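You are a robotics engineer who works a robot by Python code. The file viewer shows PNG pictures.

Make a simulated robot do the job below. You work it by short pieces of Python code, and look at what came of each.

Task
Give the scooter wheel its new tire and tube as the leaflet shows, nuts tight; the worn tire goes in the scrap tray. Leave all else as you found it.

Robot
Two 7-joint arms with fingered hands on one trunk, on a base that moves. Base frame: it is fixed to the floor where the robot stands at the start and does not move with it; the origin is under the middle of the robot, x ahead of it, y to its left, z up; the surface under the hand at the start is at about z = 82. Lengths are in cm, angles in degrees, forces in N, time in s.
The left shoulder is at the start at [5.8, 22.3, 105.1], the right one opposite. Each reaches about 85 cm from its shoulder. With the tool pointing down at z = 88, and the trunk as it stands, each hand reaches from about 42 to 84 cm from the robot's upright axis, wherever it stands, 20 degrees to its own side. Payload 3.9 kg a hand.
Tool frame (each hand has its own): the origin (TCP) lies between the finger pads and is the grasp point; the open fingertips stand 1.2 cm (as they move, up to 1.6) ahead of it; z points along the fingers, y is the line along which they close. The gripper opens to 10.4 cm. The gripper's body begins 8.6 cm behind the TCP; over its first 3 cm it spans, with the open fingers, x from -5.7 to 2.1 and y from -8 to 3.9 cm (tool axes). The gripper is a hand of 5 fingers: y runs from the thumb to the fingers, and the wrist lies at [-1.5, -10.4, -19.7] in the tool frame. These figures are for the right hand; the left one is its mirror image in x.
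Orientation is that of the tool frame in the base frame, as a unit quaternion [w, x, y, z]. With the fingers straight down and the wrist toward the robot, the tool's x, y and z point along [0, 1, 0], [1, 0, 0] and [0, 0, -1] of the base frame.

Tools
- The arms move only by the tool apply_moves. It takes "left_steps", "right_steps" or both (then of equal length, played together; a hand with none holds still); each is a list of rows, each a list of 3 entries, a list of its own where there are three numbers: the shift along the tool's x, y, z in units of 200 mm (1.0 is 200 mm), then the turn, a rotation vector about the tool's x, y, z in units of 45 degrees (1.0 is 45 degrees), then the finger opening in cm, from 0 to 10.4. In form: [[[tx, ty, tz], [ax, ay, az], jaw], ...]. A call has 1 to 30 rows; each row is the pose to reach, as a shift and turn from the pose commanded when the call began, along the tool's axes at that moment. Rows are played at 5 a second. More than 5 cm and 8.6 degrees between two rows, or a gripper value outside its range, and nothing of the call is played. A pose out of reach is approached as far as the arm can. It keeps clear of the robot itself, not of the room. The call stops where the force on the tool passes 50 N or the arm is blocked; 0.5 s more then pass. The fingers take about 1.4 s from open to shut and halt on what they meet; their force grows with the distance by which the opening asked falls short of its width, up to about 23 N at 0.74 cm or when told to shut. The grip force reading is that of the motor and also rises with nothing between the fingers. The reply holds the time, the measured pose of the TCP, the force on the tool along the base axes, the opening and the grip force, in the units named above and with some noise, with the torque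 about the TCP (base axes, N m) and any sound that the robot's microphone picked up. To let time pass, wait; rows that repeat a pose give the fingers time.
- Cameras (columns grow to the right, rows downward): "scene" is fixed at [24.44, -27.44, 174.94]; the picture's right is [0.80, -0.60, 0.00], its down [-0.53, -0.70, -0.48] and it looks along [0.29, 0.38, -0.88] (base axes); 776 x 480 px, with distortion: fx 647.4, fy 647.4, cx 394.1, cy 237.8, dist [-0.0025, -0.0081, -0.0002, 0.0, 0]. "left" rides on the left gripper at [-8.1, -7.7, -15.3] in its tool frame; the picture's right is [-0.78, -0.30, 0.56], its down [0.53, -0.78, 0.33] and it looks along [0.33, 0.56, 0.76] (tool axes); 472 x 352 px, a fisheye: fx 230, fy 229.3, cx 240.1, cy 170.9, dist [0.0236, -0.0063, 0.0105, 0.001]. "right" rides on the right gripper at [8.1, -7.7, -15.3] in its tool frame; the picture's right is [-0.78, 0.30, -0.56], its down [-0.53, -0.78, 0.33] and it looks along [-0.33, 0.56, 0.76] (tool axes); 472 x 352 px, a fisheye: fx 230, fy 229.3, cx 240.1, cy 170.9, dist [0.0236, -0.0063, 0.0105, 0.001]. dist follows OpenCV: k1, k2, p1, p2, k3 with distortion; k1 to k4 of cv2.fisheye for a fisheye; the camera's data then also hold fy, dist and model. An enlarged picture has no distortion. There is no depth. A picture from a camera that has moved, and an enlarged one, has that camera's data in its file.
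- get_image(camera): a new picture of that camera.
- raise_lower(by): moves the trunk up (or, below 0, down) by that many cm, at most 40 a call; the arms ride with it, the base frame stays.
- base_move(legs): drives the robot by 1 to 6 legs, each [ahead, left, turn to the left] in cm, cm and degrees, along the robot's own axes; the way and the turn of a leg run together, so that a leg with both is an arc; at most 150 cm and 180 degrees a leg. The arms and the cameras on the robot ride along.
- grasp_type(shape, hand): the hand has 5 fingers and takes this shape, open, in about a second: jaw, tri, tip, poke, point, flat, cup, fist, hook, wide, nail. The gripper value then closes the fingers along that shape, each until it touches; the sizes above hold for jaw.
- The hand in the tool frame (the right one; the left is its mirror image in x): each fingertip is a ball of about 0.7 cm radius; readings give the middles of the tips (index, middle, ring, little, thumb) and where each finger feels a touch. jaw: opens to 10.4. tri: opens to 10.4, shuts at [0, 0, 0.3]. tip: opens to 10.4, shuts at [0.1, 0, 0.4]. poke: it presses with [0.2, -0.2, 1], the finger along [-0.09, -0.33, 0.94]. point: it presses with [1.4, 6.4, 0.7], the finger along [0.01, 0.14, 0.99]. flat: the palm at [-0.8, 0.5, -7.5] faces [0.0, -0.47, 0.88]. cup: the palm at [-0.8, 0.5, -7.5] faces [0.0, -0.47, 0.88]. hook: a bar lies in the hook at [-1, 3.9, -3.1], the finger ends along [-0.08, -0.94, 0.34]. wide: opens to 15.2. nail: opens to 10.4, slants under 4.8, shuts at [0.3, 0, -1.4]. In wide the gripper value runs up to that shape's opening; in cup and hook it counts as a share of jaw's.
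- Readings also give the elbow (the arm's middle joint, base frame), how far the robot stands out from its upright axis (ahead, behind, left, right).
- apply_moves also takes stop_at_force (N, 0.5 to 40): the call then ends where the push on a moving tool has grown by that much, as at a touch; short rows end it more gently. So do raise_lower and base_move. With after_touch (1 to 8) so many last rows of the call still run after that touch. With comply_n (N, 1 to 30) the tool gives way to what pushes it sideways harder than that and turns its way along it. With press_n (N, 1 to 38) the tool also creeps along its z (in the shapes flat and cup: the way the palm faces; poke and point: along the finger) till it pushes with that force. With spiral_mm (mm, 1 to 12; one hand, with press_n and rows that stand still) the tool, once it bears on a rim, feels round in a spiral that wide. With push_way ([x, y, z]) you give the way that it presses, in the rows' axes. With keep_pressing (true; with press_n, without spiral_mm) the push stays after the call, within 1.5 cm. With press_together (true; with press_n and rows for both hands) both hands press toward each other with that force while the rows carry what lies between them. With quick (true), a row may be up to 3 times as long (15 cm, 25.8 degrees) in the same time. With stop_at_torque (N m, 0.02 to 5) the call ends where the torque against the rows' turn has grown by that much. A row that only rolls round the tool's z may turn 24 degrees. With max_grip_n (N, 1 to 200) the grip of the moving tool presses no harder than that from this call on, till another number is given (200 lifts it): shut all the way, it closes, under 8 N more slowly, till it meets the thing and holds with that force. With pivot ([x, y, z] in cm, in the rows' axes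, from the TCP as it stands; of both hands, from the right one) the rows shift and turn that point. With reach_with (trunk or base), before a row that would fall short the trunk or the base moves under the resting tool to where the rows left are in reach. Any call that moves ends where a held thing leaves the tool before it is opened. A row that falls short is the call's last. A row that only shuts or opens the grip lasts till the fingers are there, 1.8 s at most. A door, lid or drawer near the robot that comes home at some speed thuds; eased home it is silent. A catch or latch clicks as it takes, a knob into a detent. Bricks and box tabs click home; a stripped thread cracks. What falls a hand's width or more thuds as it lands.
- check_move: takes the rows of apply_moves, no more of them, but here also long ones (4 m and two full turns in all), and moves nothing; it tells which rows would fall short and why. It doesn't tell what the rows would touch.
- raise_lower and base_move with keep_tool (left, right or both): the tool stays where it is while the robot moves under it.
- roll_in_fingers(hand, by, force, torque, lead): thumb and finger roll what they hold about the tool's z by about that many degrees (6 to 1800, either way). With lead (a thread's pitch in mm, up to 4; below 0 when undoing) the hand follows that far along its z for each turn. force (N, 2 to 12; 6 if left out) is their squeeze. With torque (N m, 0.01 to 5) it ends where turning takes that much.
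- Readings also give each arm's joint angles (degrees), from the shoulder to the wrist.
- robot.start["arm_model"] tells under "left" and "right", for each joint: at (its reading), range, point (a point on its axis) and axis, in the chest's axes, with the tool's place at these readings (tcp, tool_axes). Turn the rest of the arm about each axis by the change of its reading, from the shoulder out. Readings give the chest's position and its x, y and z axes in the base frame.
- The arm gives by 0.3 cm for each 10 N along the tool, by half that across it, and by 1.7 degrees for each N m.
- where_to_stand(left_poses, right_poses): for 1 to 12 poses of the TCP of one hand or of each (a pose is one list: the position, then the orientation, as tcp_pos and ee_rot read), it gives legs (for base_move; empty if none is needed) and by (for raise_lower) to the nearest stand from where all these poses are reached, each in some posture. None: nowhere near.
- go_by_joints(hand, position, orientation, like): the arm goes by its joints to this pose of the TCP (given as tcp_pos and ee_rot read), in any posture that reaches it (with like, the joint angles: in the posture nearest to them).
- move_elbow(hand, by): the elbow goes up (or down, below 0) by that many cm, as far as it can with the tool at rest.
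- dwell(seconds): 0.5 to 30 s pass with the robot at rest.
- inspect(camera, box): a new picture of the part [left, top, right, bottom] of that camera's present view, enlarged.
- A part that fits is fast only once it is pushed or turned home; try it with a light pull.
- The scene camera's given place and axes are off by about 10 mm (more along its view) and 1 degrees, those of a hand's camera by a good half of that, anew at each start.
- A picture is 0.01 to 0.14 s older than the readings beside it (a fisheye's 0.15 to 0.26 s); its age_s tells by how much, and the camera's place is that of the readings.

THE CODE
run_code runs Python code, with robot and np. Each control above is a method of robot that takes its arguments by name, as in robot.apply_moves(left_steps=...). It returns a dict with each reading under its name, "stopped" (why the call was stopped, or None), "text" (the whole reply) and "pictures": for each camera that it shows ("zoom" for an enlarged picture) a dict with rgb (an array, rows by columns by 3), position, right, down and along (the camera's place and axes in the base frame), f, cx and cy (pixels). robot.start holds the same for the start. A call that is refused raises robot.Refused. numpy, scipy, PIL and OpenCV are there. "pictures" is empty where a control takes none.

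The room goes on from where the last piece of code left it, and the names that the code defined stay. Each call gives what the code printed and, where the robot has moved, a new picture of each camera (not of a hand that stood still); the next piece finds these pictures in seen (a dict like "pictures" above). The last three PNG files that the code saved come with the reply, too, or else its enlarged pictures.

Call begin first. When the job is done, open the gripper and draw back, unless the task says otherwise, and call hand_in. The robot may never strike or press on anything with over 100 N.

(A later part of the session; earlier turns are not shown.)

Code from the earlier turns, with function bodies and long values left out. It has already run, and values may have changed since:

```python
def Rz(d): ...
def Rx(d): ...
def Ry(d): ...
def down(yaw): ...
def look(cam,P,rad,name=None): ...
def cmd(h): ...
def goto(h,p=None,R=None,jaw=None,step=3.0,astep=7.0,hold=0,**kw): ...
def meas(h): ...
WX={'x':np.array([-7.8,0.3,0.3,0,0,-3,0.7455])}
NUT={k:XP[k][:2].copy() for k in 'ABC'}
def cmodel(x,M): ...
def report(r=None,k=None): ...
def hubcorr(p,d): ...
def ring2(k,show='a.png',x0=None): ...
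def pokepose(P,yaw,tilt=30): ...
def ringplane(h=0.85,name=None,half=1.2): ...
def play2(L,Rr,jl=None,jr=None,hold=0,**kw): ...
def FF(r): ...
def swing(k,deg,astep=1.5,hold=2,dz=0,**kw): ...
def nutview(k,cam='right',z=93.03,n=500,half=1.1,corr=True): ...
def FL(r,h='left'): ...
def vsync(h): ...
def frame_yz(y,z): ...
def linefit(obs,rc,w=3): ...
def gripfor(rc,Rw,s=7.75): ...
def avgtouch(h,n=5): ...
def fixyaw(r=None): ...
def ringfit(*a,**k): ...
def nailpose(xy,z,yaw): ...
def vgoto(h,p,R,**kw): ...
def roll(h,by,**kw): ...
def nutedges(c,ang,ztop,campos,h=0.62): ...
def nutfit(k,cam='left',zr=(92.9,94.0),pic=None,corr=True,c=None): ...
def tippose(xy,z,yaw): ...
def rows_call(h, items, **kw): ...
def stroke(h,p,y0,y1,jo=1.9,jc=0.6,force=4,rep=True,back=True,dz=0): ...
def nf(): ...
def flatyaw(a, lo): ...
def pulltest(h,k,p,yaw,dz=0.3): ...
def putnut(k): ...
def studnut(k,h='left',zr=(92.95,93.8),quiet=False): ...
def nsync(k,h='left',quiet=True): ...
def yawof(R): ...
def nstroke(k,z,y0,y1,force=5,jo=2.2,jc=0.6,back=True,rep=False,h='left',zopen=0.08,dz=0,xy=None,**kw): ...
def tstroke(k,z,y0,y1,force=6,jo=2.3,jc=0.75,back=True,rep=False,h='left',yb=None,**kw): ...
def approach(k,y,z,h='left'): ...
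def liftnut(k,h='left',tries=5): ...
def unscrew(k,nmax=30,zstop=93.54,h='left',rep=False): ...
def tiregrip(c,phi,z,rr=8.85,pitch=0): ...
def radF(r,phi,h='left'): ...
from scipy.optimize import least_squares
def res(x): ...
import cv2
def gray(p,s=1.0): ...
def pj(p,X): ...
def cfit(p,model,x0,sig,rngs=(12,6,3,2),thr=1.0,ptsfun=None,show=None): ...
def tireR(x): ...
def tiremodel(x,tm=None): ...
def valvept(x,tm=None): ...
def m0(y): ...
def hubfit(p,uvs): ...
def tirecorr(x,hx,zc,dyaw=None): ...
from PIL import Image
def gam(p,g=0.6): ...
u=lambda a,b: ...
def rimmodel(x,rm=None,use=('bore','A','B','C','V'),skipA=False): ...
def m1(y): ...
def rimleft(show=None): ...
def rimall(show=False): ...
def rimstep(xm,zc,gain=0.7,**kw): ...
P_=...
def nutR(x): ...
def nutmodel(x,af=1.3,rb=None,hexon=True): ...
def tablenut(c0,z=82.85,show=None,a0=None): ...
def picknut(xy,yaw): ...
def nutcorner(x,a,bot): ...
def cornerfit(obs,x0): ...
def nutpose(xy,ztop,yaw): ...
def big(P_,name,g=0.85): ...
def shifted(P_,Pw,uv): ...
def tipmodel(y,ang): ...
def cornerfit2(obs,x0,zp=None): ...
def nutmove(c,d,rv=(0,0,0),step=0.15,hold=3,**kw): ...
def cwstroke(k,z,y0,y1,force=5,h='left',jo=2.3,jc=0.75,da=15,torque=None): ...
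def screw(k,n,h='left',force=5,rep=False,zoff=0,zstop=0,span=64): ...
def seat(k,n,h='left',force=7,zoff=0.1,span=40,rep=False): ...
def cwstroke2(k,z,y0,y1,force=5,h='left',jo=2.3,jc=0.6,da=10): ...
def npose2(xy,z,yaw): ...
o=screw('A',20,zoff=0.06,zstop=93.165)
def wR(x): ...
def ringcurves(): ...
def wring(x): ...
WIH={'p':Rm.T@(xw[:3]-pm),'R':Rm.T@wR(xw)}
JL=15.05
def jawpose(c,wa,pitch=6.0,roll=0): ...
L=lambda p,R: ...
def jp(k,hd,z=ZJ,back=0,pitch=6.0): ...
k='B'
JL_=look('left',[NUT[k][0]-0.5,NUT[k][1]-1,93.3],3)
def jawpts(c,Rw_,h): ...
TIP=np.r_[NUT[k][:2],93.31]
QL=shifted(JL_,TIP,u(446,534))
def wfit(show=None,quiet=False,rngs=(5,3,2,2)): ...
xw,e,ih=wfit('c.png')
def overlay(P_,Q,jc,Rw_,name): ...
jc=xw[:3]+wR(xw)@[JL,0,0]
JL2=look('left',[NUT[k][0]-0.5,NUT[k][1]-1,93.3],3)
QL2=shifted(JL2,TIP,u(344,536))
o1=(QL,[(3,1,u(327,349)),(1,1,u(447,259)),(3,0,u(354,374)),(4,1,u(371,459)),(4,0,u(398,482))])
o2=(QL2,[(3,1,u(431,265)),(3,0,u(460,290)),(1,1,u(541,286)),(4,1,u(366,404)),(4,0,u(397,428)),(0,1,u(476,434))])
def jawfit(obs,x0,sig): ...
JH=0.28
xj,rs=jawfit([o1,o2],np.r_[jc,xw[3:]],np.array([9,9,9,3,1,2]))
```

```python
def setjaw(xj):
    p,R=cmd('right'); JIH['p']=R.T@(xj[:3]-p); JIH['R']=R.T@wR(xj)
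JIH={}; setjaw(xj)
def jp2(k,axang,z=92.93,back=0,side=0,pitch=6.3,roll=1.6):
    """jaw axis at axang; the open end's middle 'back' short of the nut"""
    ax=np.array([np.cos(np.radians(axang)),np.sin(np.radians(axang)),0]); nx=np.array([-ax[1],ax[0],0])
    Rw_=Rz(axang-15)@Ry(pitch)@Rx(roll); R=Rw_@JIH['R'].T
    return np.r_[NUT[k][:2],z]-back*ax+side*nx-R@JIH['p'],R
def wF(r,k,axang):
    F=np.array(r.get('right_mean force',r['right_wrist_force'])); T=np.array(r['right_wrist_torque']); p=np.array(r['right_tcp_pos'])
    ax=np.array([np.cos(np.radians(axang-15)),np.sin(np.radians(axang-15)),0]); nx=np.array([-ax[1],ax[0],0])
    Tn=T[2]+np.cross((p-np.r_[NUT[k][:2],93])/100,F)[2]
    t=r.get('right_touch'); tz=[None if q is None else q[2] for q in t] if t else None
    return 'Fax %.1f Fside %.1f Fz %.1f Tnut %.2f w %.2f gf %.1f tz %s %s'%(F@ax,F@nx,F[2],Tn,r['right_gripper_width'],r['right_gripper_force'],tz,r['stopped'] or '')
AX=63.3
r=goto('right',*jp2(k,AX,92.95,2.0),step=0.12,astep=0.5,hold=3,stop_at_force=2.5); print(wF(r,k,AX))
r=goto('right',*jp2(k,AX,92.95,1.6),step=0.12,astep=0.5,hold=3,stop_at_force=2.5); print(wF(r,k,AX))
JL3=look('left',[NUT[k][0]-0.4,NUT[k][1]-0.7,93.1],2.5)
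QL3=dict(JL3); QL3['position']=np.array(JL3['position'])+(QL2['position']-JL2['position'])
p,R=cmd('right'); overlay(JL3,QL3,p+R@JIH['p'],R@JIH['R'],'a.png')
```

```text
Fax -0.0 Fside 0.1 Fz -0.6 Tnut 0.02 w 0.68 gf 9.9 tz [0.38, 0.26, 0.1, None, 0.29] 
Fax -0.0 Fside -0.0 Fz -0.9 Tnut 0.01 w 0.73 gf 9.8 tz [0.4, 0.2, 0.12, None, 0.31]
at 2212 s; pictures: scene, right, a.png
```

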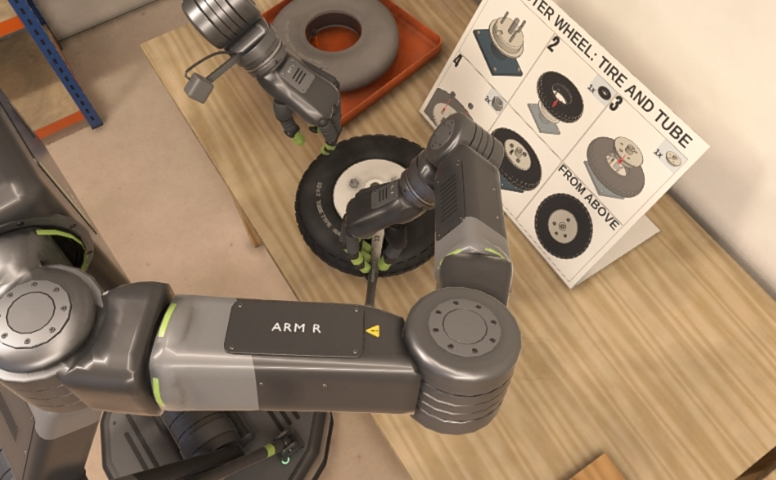

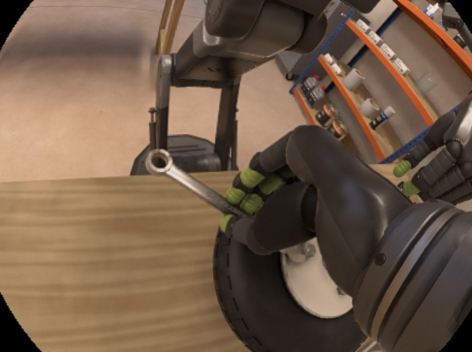

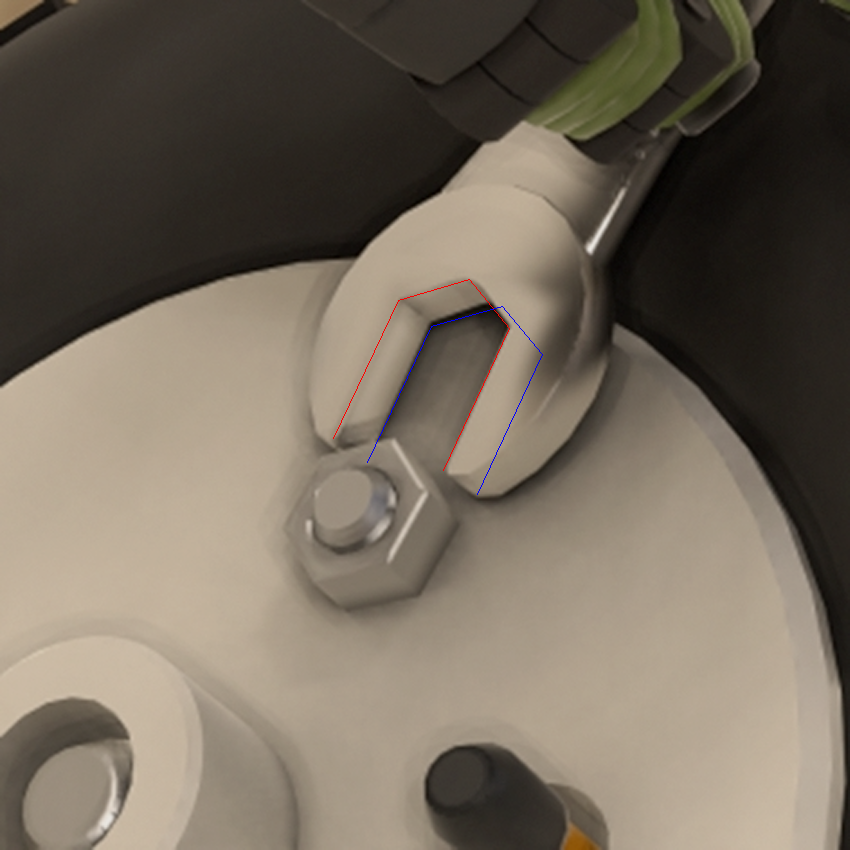

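```python
def jview(k,name='a.png',rad=2.5,off=(0,0)):
    P_=look('left',[NUT[k][0]+off[0],NUT[k][1]+off[1],93.1],rad)
    Q=dict(P_); Q['position']=np.array(P_['position'])+LSH
    p,R=cmd('right'); overlay(P_,Q,p+R@JIH['p'],R@JIH['R'],name); return P_,Q
LSH=QL2['position']-JL2['position']
for b in (1.0,0.5,0.05):
    r=goto('right',*jp2(k,AX,92.95,b),step=0.08,astep=0.5,hold=2,stop_at_force=2.5); print(b,wF(r,k,AX))
    if r['stopped']: break
jview(k)
xw,e,ih=wfit()
```

```text
1.0 Fax 0.1 Fside -0.1 Fz -1.4 Tnut 0.00 w 0.73 gf 10.3 tz [0.33, 0.32, 0.09, None, 0.28] 
0.5 Fax -0.4 Fside 0.0 Fz -0.8 Tnut -0.02 w 0.73 gf 9.9 tz [0.41, 0.38, 0.11, None, 0.31] 
0.05 Fax 0.1 Fside -0.0 Fz -0.3 Tnut 0.02 w 0.73 gf 9.7 tz [0.35, 0.35, 0.04, None, 0.34] 
wrench [41.62  1.43 94.86  0.11  6.76 47.84] change [0.01 0.13 0.19 0.23 0.86 0.14] e 0.01 36
at 2218 s; pictures: scene, right, a.png
```

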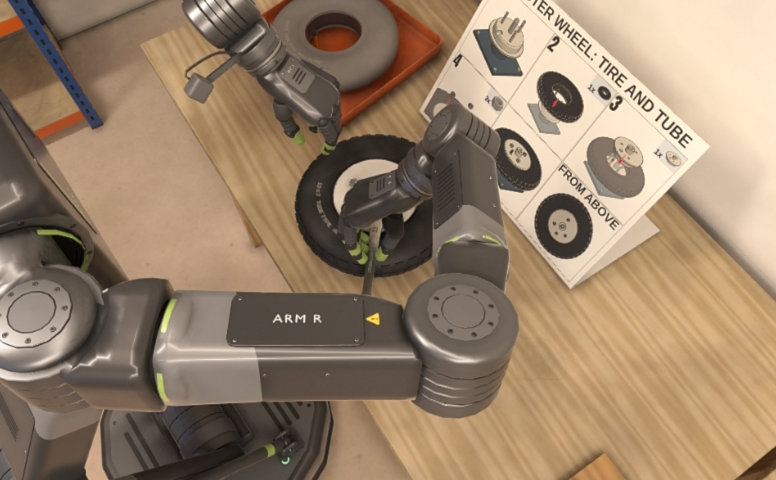

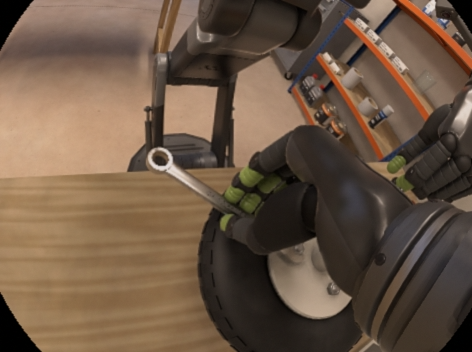

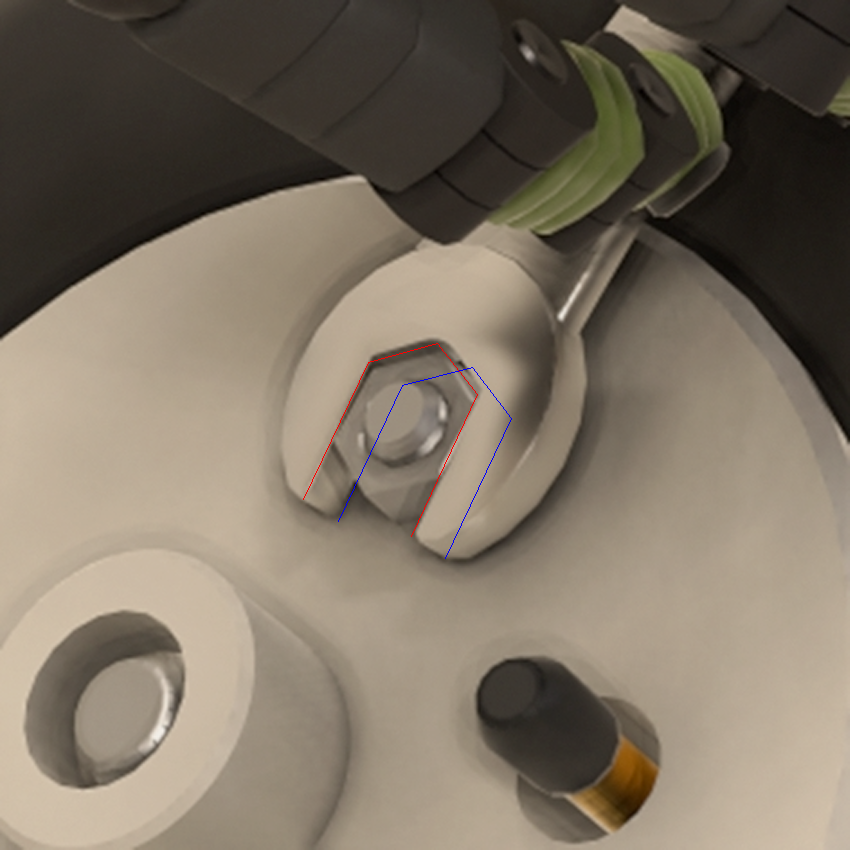

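```python
def snd(r): return [l for l in r['text'].split('\n') if any(w in l.lower() for w in ('sound','heard','microphone','crack','click'))]
def wstep(k,ang,z=92.92,back=0.0,**kw):
    r=goto('right',*jp2(k,ang,z,back),step=0.15,astep=1.0,hold=4,**kw); print('%.1f'%ang,wF(r,k,ang),snd(r)); return r
def Tnut(r,k):
    F=np.array(r.get('right_mean force',r['right_wrist_force'])); T=np.array(r['right_wrist_torque']); p=np.array(r['right_tcp_pos'])
    return T[2]+np.cross((p-np.r_[NUT[k][:2],93])/100,F)[2]
ang=AX
for i in range(8):
    ang-=2.5; r=wstep(k,ang)
    if r['stopped'] or abs(Tnut(r,k))>0.4: break
jview(k); xw,e,ih=wfit()
```

```text
60.8 Fax -0.5 Fside -0.6 Fz -0.5 Tnut 0.02 w 0.73 gf 9.5 tz [0.42, 0.38, 0.03, None, 0.36]  []
58.3 Fax 0.1 Fside -0.4 Fz -0.9 Tnut 0.01 w 0.73 gf 9.8 tz [0.41, 0.52, 0.13, None, 0.35]  []
55.8 Fax -0.1 Fside -0.3 Fz -0.6 Tnut 0.01 w 0.72 gf 10.6 tz [0.34, 0.28, -0.05, None, 0.32]  []
53.3 Fax 0.1 Fside -0.2 Fz -0.8 Tnut 0.02 w 0.72 gf 10.1 tz [0.32, 0.31, 0.05, None, 0.28]  []
50.8 Fax -0.0 Fside -0.3 Fz -0.5 Tnut 0.00 w 0.72 gf 9.7 tz [0.45, 0.23, 0.02, None, 0.31]  []
48.3 Fax 0.3 Fside -0.0 Fz -0.8 Tnut 0.02 w 0.79 gf 9.8 tz [0.46, 0.33, 0.09, None, 0.24]  []
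45.8 Fax 0.3 Fside -0.0 Fz -0.8 Tnut 0.01 w 0.80 gf 10.1 tz [0.44, 0.27, -0.05, None, 0.28]  []
43.3 Fax -0.3 Fside -0.3 Fz -0.8 Tnut 0.00 w 0.77 gf 9.7 tz [0.38, 0.31, -0.01, None, 0.26]  []
wrench [38.38  5.37 94.74 -0.69  6.57 28.19] change [ 0.08  0.06  0.08 -0.45  0.62  0.44] e 0.07 35
at 2230 s; pictures: scene, right, a.png
```

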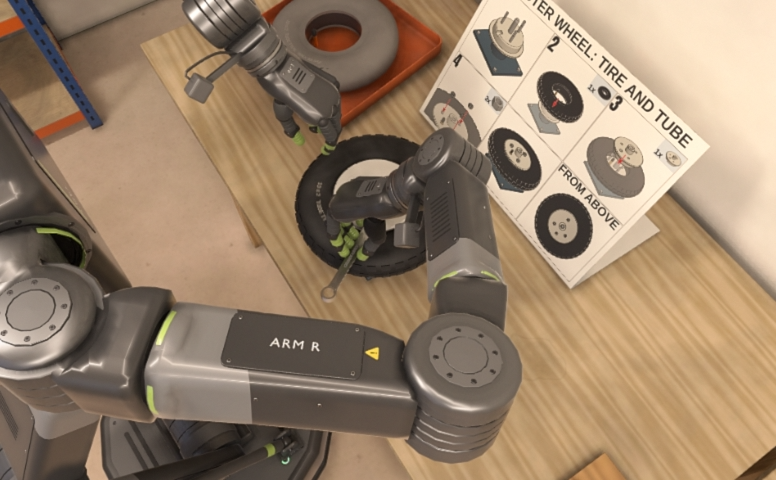

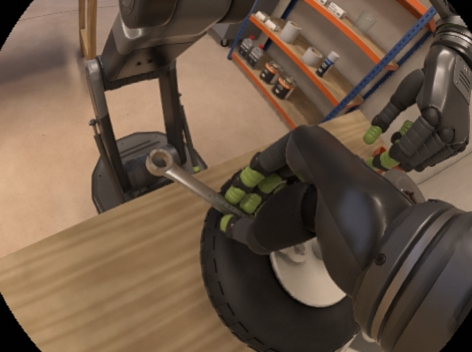

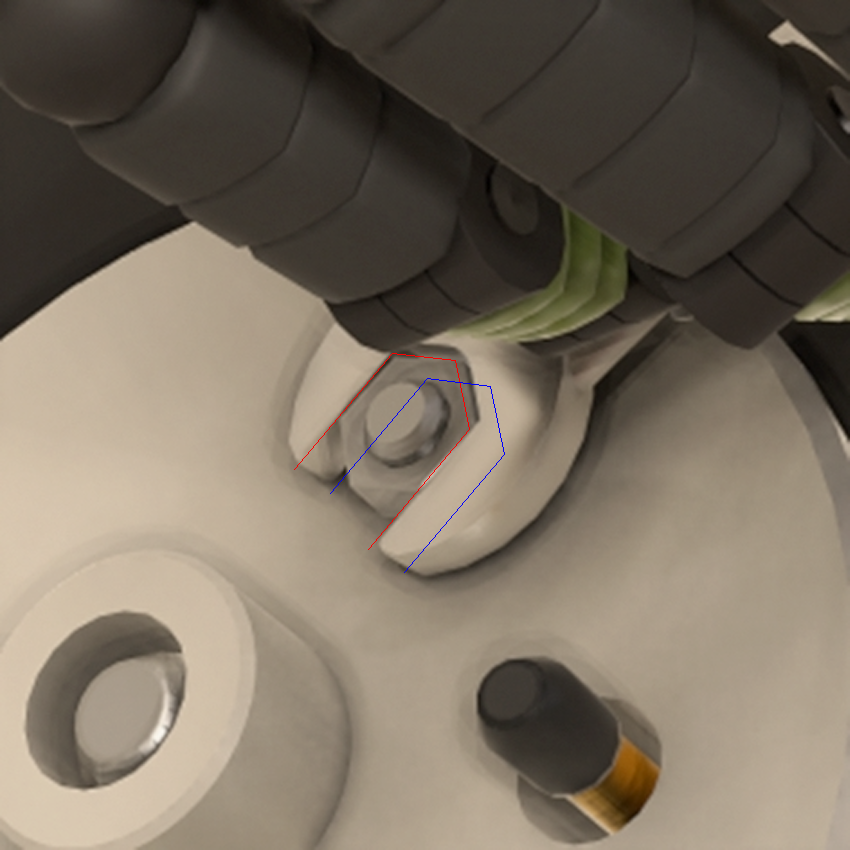

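```python
for i in range(8):
    ang-=2.9; r=wstep(k,ang,back=-0.05)
    if r['stopped'] or abs(Tnut(r,k))>0.4: break
r=goto('left',np.array([58,24,100.]),down(-105),step=2.5,hold=3)
JL4=look('left',[*NUT[k][:2],93.1],3.5); big(JL4,'a.png'); xw,e,ih=wfit()
```

```text
40.4 Fax -1.4 Fside -0.2 Fz -1.1 Tnut 0.06 w 0.77 gf 10.0 tz [0.42, 0.3, 0.01, None, 0.33]  []
37.5 Fax -1.4 Fside 0.1 Fz -0.7 Tnut 0.00 w 0.76 gf 9.8 tz [0.46, 0.24, 0.1, None, 0.27]  []
34.6 Fax -0.7 Fside -0.2 Fz -0.5 Tnut 0.03 w 0.76 gf 10.1 tz [0.38, 0.25, 0.15, None, 0.3]  []
31.7 Fax -1.4 Fside -0.4 Fz -0.7 Tnut 0.06 w 0.76 gf 10.2 tz [0.37, 0.3, 0.16, None, 0.31]  []
28.8 Fax -1.0 Fside -0.6 Fz -0.6 Tnut 0.04 w 0.76 gf 10.3 tz [0.47, 0.25, 0.01, None, 0.25]  []
25.9 Fax -2.0 Fside -0.6 Fz -0.6 Tnut 0.09 w 0.76 gf 10.2 tz [0.44, 0.27, 0.07, None, 0.2]  []
23.0 Fax -2.1 Fside -1.2 Fz -0.6 Tnut 0.09 w 0.76 gf 9.6 tz [0.41, 0.32, 0.05, None, 0.26]  []
20.1 Fax -2.1 Fside -0.9 Fz -0.5 Tnut 0.09 w 0.76 gf 9.9 tz [0.37, 0.34, 0.04, None, 0.23]  []
wrench [36.64 11.06 94.84 -1.55  6.64  5.28] change [-0.02 -0.05  0.15 -1.51  0.84  0.72] e 0.03 35
at 2244 s; pictures: scene, right, left, a.png
```

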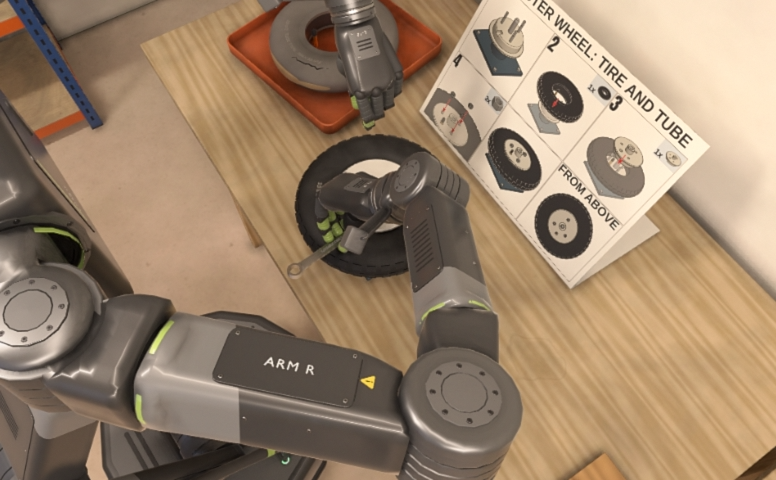

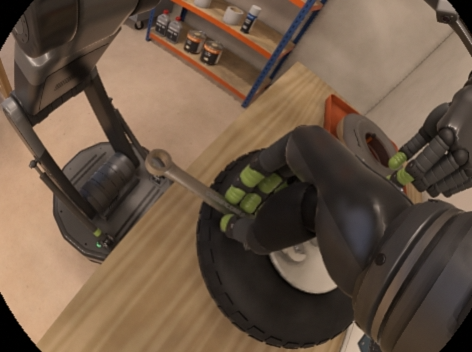

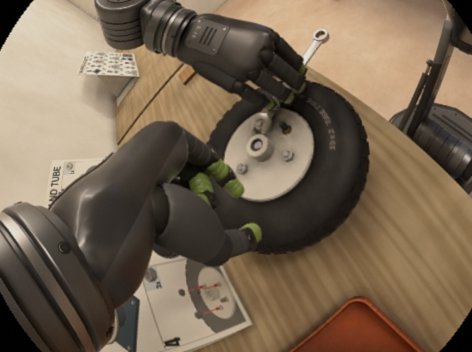

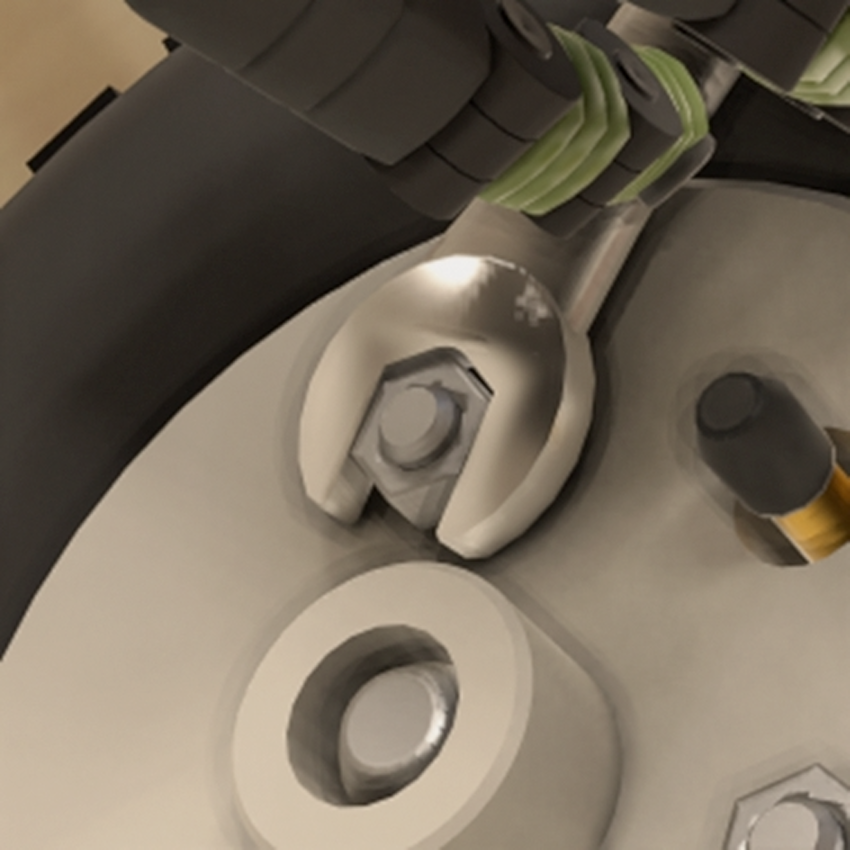

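```python
for i in range(6):
    ang-=2.9; r=wstep(k,ang,back=0.03)
    if r['stopped'] or abs(Tnut(r,k))>0.6: break
JL4=look('left',[*NUT[k][:2],93.1],3.5); big(JL4,'a.png'); xw,e,ih=wfit()
```

```text
17.2 Fax -0.6 Fside -1.0 Fz -0.8 Tnut 0.12 w 0.84 gf 9.7 tz [0.4, 0.34, 0.01, None, 0.37]  []
14.3 Fax -0.1 Fside -0.9 Fz -0.7 Tnut 0.10 w 0.70 gf 9.5 tz [0.34, 0.26, -0.08, None, 0.28]  []
11.4 Fax -0.5 Fside -0.9 Fz -0.9 Tnut 0.09 w 0.71 gf 10.1 tz [0.37, 0.25, 0.04, None, 0.22]  []
8.5 Fax -2.1 Fside -1.1 Fz -0.9 Tnut 0.10 w 0.80 gf 10.1 tz [0.38, 0.3, 0.01, None, 0.32]  []
5.6 Fax -1.6 Fside -1.0 Fz -0.5 Tnut 0.13 w 0.84 gf 10.0 tz [0.4, 0.34, -0.04, None, 0.32]  []
2.7 Fax -1.2 Fside -1.2 Fz -0.6 Tnut 0.10 w 0.84 gf 9.6 tz [0.39, 0.31, 0.03, None, 0.29]  []
wrench [ 36.71  15.14  94.68  -1.5    6.32 -10.82] change [ 0.01 -0.4   0.09 -1.5   0.44  2.13] e 0.03 36
at 2253 s; pictures: scene, right, a.png
```

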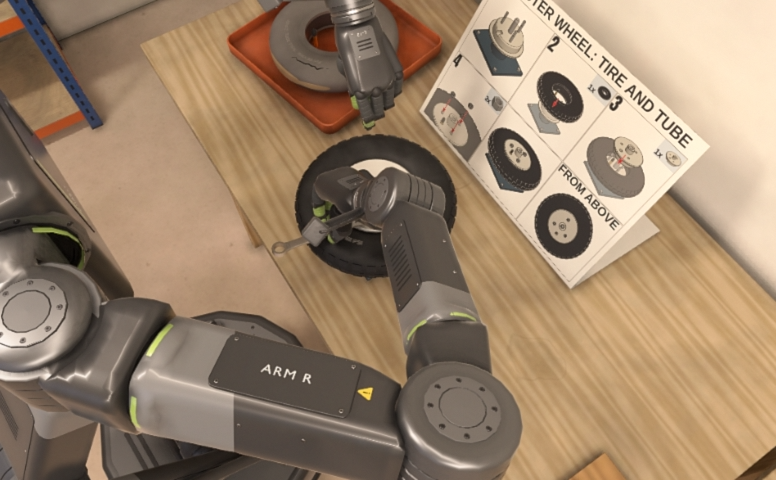

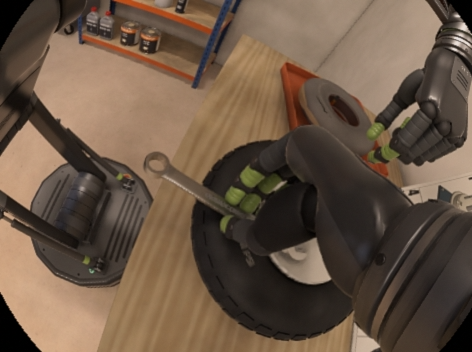

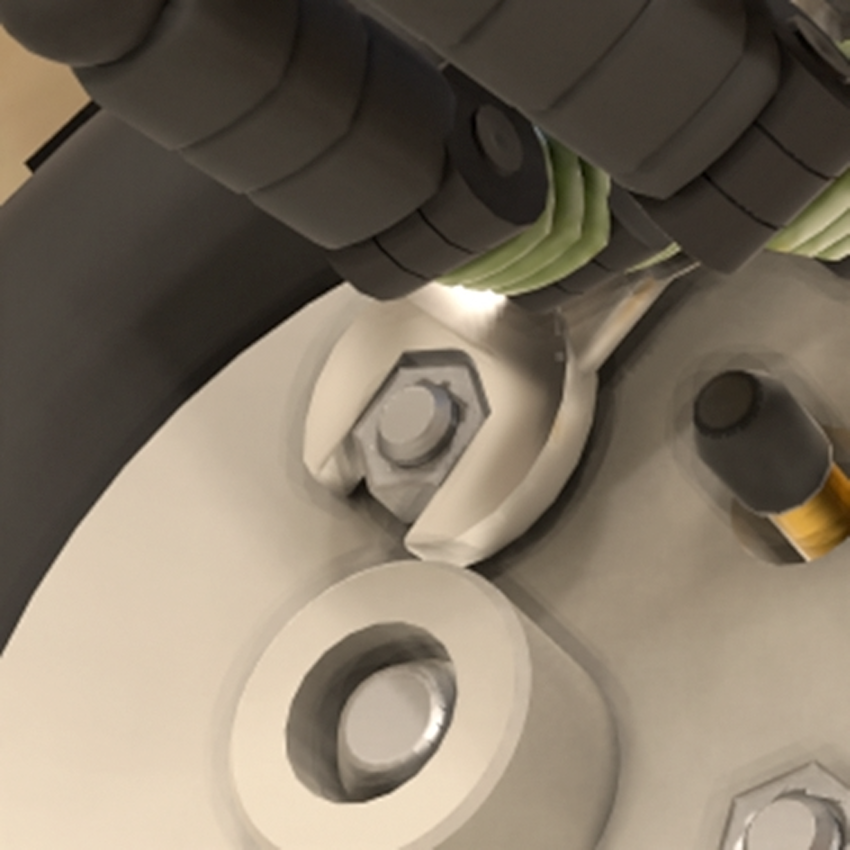

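```python
def woff(k,ang,unload=3.5):
    r=goto('right',*jp2(k,ang+unload,92.93,0.05),step=0.15,astep=1.2,hold=2); print('unload',wF(r,k,ang))
    r=goto('right',*jp2(k,ang+unload,92.97,2.0),step=0.15,astep=1.2,hold=2,stop_at_force=4); print('off',wF(r,k,ang))
    return r
r=woff(k,ang)
xw,e,ih=wfit()
o=studnut(k,'left'); print(o[:2])
Image.fromarray(np.array(WX['nutim'])).save('b.png')
LSH=np.zeros(3); P_=look('left',[*NUT[k][:2],93.1],3.5); big(P_,'a.png')
```

```text
unload Fax -0.5 Fside 0.6 Fz -0.6 Tnut -0.04 w 0.81 gf 9.2 tz [0.43, 0.29, 0.03, None, 0.36] 
off Fax 0.1 Fside 0.0 Fz -1.0 Tnut 0.02 w 0.77 gf 10.1 tz [0.47, 0.32, 0.03, None, 0.34] 
wrench [34.8  14.33 94.64 -0.9   6.09 -8.14] change [ 0.03 -0.18  0.02 -0.9   0.34  1.65] e 0.02 36
Traceback (most recent call last):
  File "code211", line 7, in <module>
    o=studnut(k,'left'); print(o[:2])
  File "code95", line 12, in studnut
    P,T=nutedges(c,a,93.3,pic['position']); sc=escore(pic,gm,P+off,P+0.01*T+off); i=sc.argmax()
                                               ~~~~~~^^^^^^^^^^^^^^^^^^^^^^^^^^^
  File "code48", line 10, in escore
    uv=pin(p,X); t=pin(p,XT)-uv; t/=np.linalg.norm(t,axis=-1,keepdims=True); nx,ny=-t[...,1],t[...,0]
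TypeError: 'numpy.ndarray' object is not callable
at 2258 s; pictures: scene, right, 3187_zoom.png, 3189_zoom.png
```

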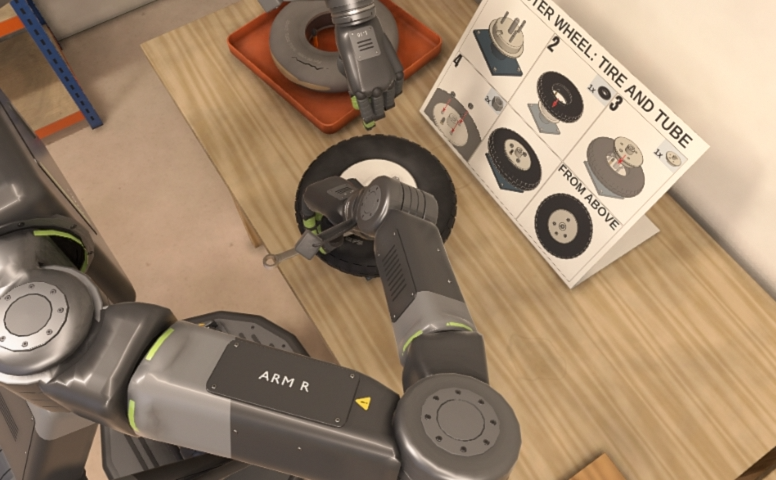

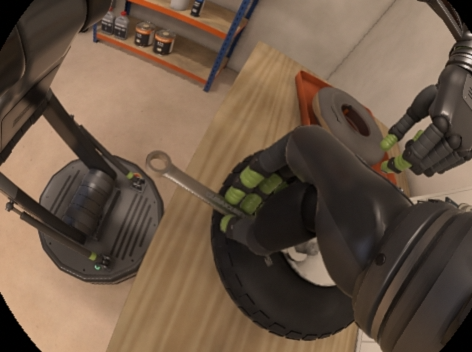

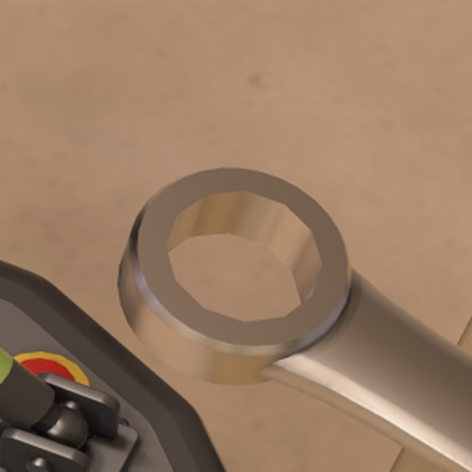

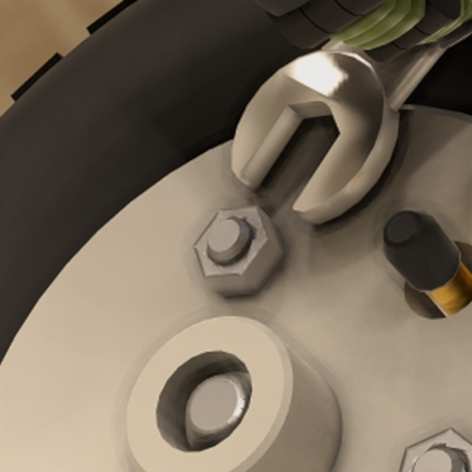

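```python
def pin(p,X):
    X=np.asarray(X,float)-np.array(p['position']); d=X@np.array(p['along'])
    return np.stack([p['cx']+p['f']*(X@np.array(p['right']))/d, p['cy']+p['f']*(X@np.array(p['down']))/d],-1)
def nutang(k,cam='left',a0=None,show=None):
    P_=look(cam,[*NUT[k][:2],93.1],2.5); g=gray(P_); gy,gx=np.gradient(g); best=[]
    ds=np.arange(-.36,.361,.03); D=np.stack([*np.meshgrid(ds,ds),np.zeros((len(ds),len(ds)))],-1).reshape(-1,1,3)
    for a in np.arange(0,60,3.):
        X,T,_=nutmodel(np.array([*NUT[k][:2],93.13,0,0,a])); X=X[:36];T=T[:36]
        uv=pin(P_,X+D); t=pin(P_,X+D+.01*T)-uv; t/=np.linalg.norm(t,axis=-1,keepdims=True); i=np.clip(np.round(uv).astype(int),0,np.array(g.shape[::-1])-1)
        v=np.minimum(np.abs(-t[...,1]*gx[i[...,1],i[...,0]]+t[...,0]*gy[i[...,1],i[...,0]]),2.5).sum(1); j=v.argmax(); best.append((v[j],a,*D[j,0,:2]))
    sc_,a,dx,dy=max(best)
    y,e,n,N_=cfit(P_,lambda y:tuple(q[:36] for q in nutmodel(np.r_[y[:2],93.13,0,0,y[2]])),[NUT[k][0]+dx,NUT[k][1]+dy,a],[1,1,20],rngs=(3,2,2),thr=0.5,show=show)
    print('nut',k,'angle %.1f shift'%(y[2]%60),np.round(y[:2]-NUT[k][:2],2),'e %.2f'%e,n,'score %.0f'%sc_); return y[2]%60,y[:2]-NUT[k][:2]
a,sh=nutang(k,show='b.png'); print(studnut(k,'left')[:2])
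```

```text
nut B angle 8.3 shift [0.14 0.11] e 0.42 31 score 87
  nut B angle 9 ztop 93.15 scores 0.60 0.52 shift [0.136 0.08 ]
(np.float64(9.0), np.float64(93.14999999999996))
at 2258 s; pictures: b.png
```

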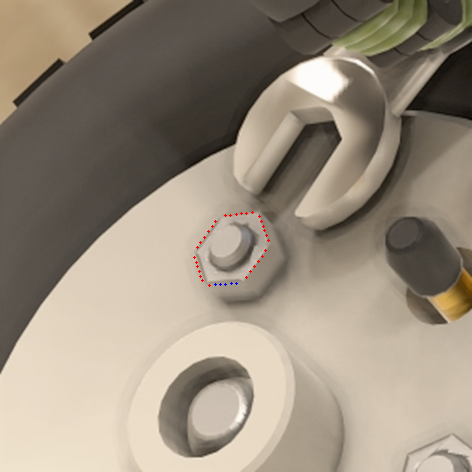

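```python
def wreset(k,a0,a1,z=93.0,back=2.05):
    n=max(2,int(np.ceil(abs(a1-a0)/4)))
    it=[(*jp2(k,a0+(a1-a0)*(i+1)/n,z,back),0) for i in range(n)]; it+=[it[-1]]*2
    r=rows_call('right',it); print('reset',wF(r,k,a1)); return r
def won(k,ang,z=92.94,side=0):
    for b in (1.5,0.9,0.03):
        r=goto('right',*jp2(k,ang,z,b,side),step=0.1,astep=0.5,hold=2,stop_at_force=2.5); print('on',b,wF(r,k,ang))
        if r['stopped']: return False
    return True
def wswing(k,a0,amin,Tmax,da=4.0):
    ang=a0
    while ang-da>=amin-1e-6:
        ang-=da; r=wstep(k,ang,back=0.03)
        T=abs(Tnut(r,k))
        if r['stopped'] or T>Tmax or snd(r): break
        if T>0.3: da=min(da,2.0)
    return ang,T
wreset(k,ang+3.5,67.5)
LSH=-np.r_[sh,0]
jview(k,'b.png',3)
if won(k,67.5):
    jview(k,'c.png',3)
    ang,T=wswing(k,67.5,3,0.5)
    jview(k,'a.png',3); xw,e,ih=wfit()
```

```text
reset Fax 0.0 Fside -0.0 Fz -0.6 Tnut 0.03 w 0.77 gf 10.6 tz [0.46, 0.29, -0.02, None, 0.31] 
on 1.5 Fax -0.3 Fside -0.4 Fz -0.3 Tnut -0.01 w 0.78 gf 9.9 tz [0.58, 0.3, 0.08, None, 0.28] 
on 0.9 Fax 0.4 Fside -0.1 Fz -0.8 Tnut 0.00 w 0.77 gf 9.6 tz [0.52, 0.25, 0.01, None, 0.3] 
on 0.03 Fax -0.0 Fside -0.3 Fz -0.8 Tnut 0.01 w 0.80 gf 10.0 tz [0.35, 0.26, -0.01, None, 0.33] 
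63.5 Fax 0.2 Fside -2.0 Fz -0.6 Tnut 0.16 w 0.72 gf 9.6 tz [0.48, 0.29, 0.0, None, 0.38]  []
59.5 Fax -1.7 Fside -2.3 Fz -0.2 Tnut 0.15 w 0.71 gf 9.8 tz [0.52, 0.33, 0.01, None, 0.32]  []
55.5 Fax -1.9 Fside -2.2 Fz -0.2 Tnut 0.13 w 0.71 gf 9.5 tz [0.46, 0.27, 0.04, None, 0.28]  []
51.5 Fax -1.4 Fside -2.1 Fz -0.1 Tnut 0.18 w 0.71 gf 9.7 tz [0.45, 0.29, -0.05, None, 0.43]  []
47.5 Fax -0.7 Fside -2.5 Fz -0.6 Tnut 0.13 w 0.62 gf 10.3 tz [0.52, 0.26, -0.04, None, 0.42]  []
43.5 Fax -0.5 Fside -2.7 Fz -0.5 Tnut 0.20 w 0.62 gf 10.3 tz [0.59, 0.23, -0.01, None, 0.43]  []
39.5 Fax 0.0 Fside -2.6 Fz -0.4 Tnut 0.18 w 0.63 gf 10.1 tz [0.62, 0.33, 0.02, None, 0.44]  []
35.5 Fax 0.5 Fside -2.9 Fz -0.9 Tnut 0.19 w 0.62 gf 10.5 tz [0.66, 0.3, 0.01, None, 0.39]  []
31.5 Fax 0.1 Fside -3.0 Fz -0.6 Tnut 0.24 w 0.62 gf 9.7 tz [0.66, 0.29, 0.04, None, 0.38]  []
27.5 Fax -0.5 Fside -3.4 Fz -0.3 Tnut 0.29 w 0.73 gf 10.0 tz [0.49, 0.35, 0.02, None, 0.27]  []
23.5 Fax 0.2 Fside -3.3 Fz -0.2 Tnut 0.25 w 0.74 gf 10.2 tz [0.53, 0.26, -0.03, None, 0.29]  []
19.5 Fax -0.2 Fside -3.8 Fz -0.6 Tnut 0.32 w 0.75 gf 9.9 tz [0.52, 0.34, -0.01, None, 0.46]  []
17.5 Fax 0.4 Fside -3.9 Fz -0.4 Tnut 0.33 w 0.71 gf 9.6 tz [0.58, 0.23, 0.04, None, 0.35]  []
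15.5 Fax -0.1 Fside -3.7 Fz -0.5 Tnut 0.30 w 0.71 gf 9.7 tz [0.59, 0.31, 0.03, None, 0.38]  []
13.5 Fax -0.0 Fside -4.1 Fz -0.3 Tnut 0.32 w 0.71 gf 9.8 tz [0.49, 0.3, 0.04, None, 0.43]  []
11.5 Fax 0.1 Fside -3.7 Fz -0.5 Tnut 0.35 w 0.74 gf 9.8 tz [0.45, 0.25, 0.05, None, 0.26]  []
9.5 Fax -0.1 Fside -3.7 Fz -0.2 Tnut 0.36 w 0.74 gf 9.5 tz [0.51, 0.31, 0.01, None, 0.37]  []
7.5 Fax -0.7 Fside -3.8 Fz -0.4 Tnut 0.34 w 0.74 gf 10.2 tz [0.47, 0.27, 0.01, None, 0.41]  []
5.5 Fax 0.2 Fside -4.1 Fz -0.2 Tnut 0.38 w 0.61 gf 10.2 tz [0.6, 0.26, -0.01, None, 0.41]  []
3.5 Fax -0.0 Fside -4.5 Fz -0.1 Tnut 0.40 w 0.67 gf 10.3 tz [0.58, 0.3, 0.15, None, 0.42]  []
wrench [36.57 14.67 94.11 -1.01  3.71 -9.56] change [-0.16 -0.55 -0.47 -0.66 -2.15  2.54] e 0.17 35
at 2301 s; pictures: scene, right, b.png, c.png, a.png
```

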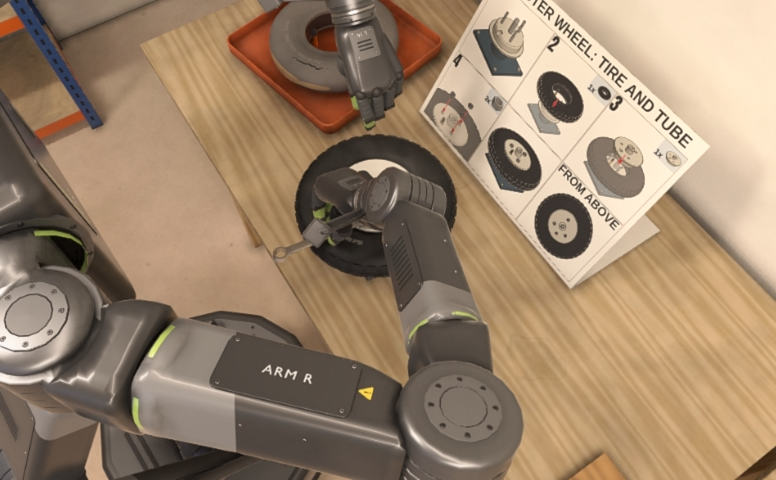

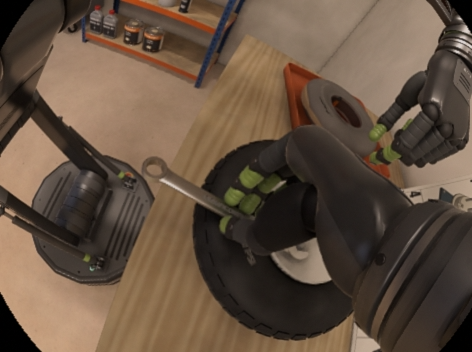

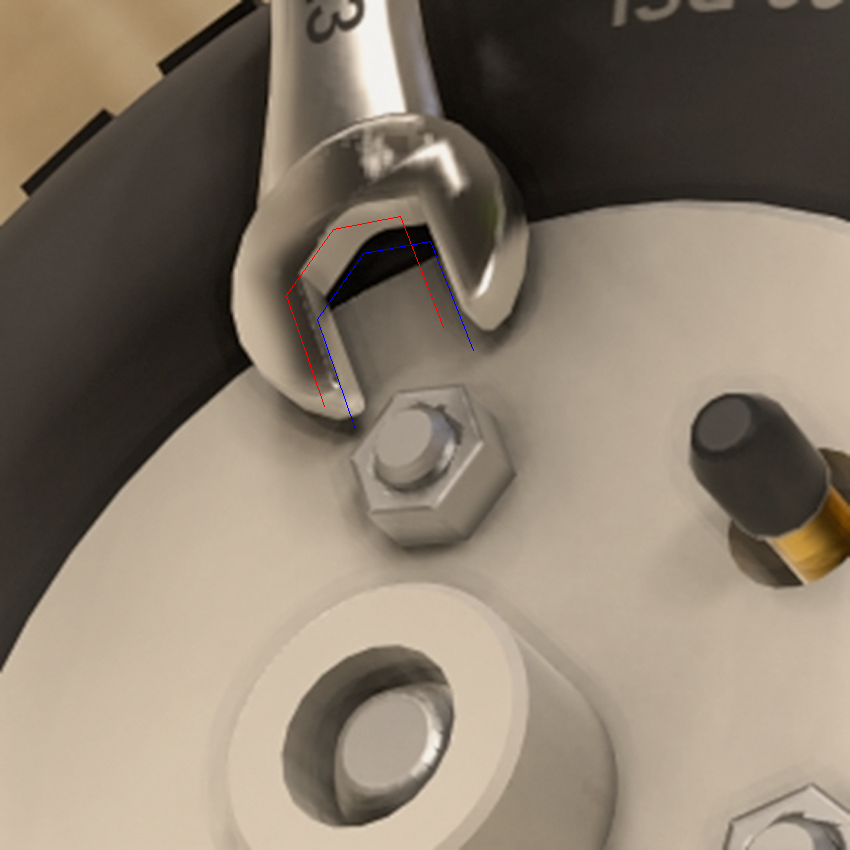

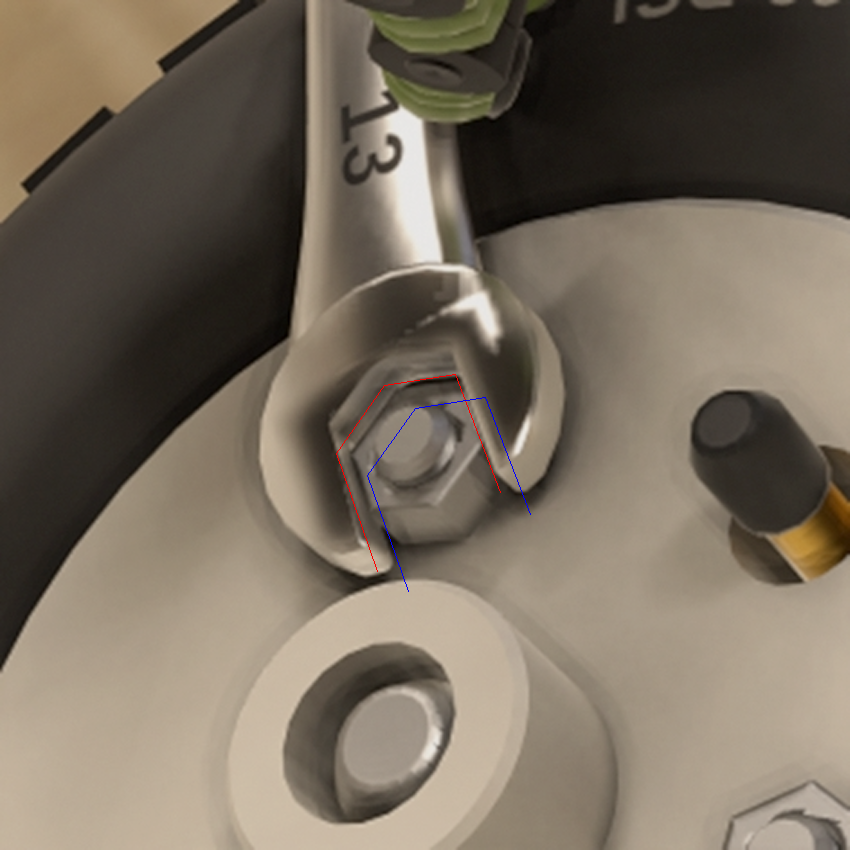

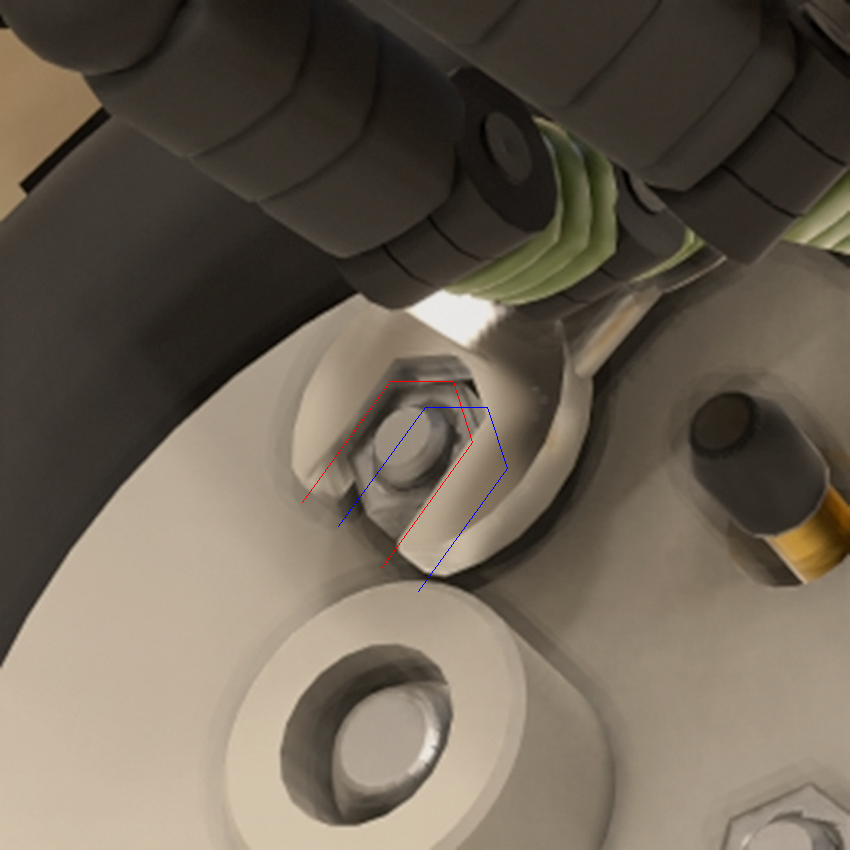

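```python
r=woff(k,ang,unload=5)
xw,e,ih=wfit('c.png'); avgtouch('right',5)
a,sh=nutang(k,show='b.png')
P_,Q=jview(k,'a.png',3.5)
```

```text
unload Fax -0.7 Fside 1.0 Fz 0.9 Tnut -0.06 w 0.01 gf 4.2 tz [None, 1.04, None, None, None] stopped in row 6 (right hand): the held thing left the tool; the commanded pose is now the measured one
off Fax 0.2 Fside 1.9 Fz -0.1 Tnut -0.11 w 0.01 gf 10.1 tz [None, None, 0.69, None, None] 
wrench [34.57 13.41 94.47 -0.6   4.78 -6.87] change [-0.08 -0.65 -0.22 -0.17 -0.87  0.65] e 0.43 4
  touch [None, None, [-3.2, 0.03, 0.69], None, None] F [0.24 2.16 0.16] w 0.01
nut B angle 16.5 shift [ 0.3  -0.04] e 0.68 26 score 88
at 2312 s; pictures: scene, right, c.png, b.png, a.png
```

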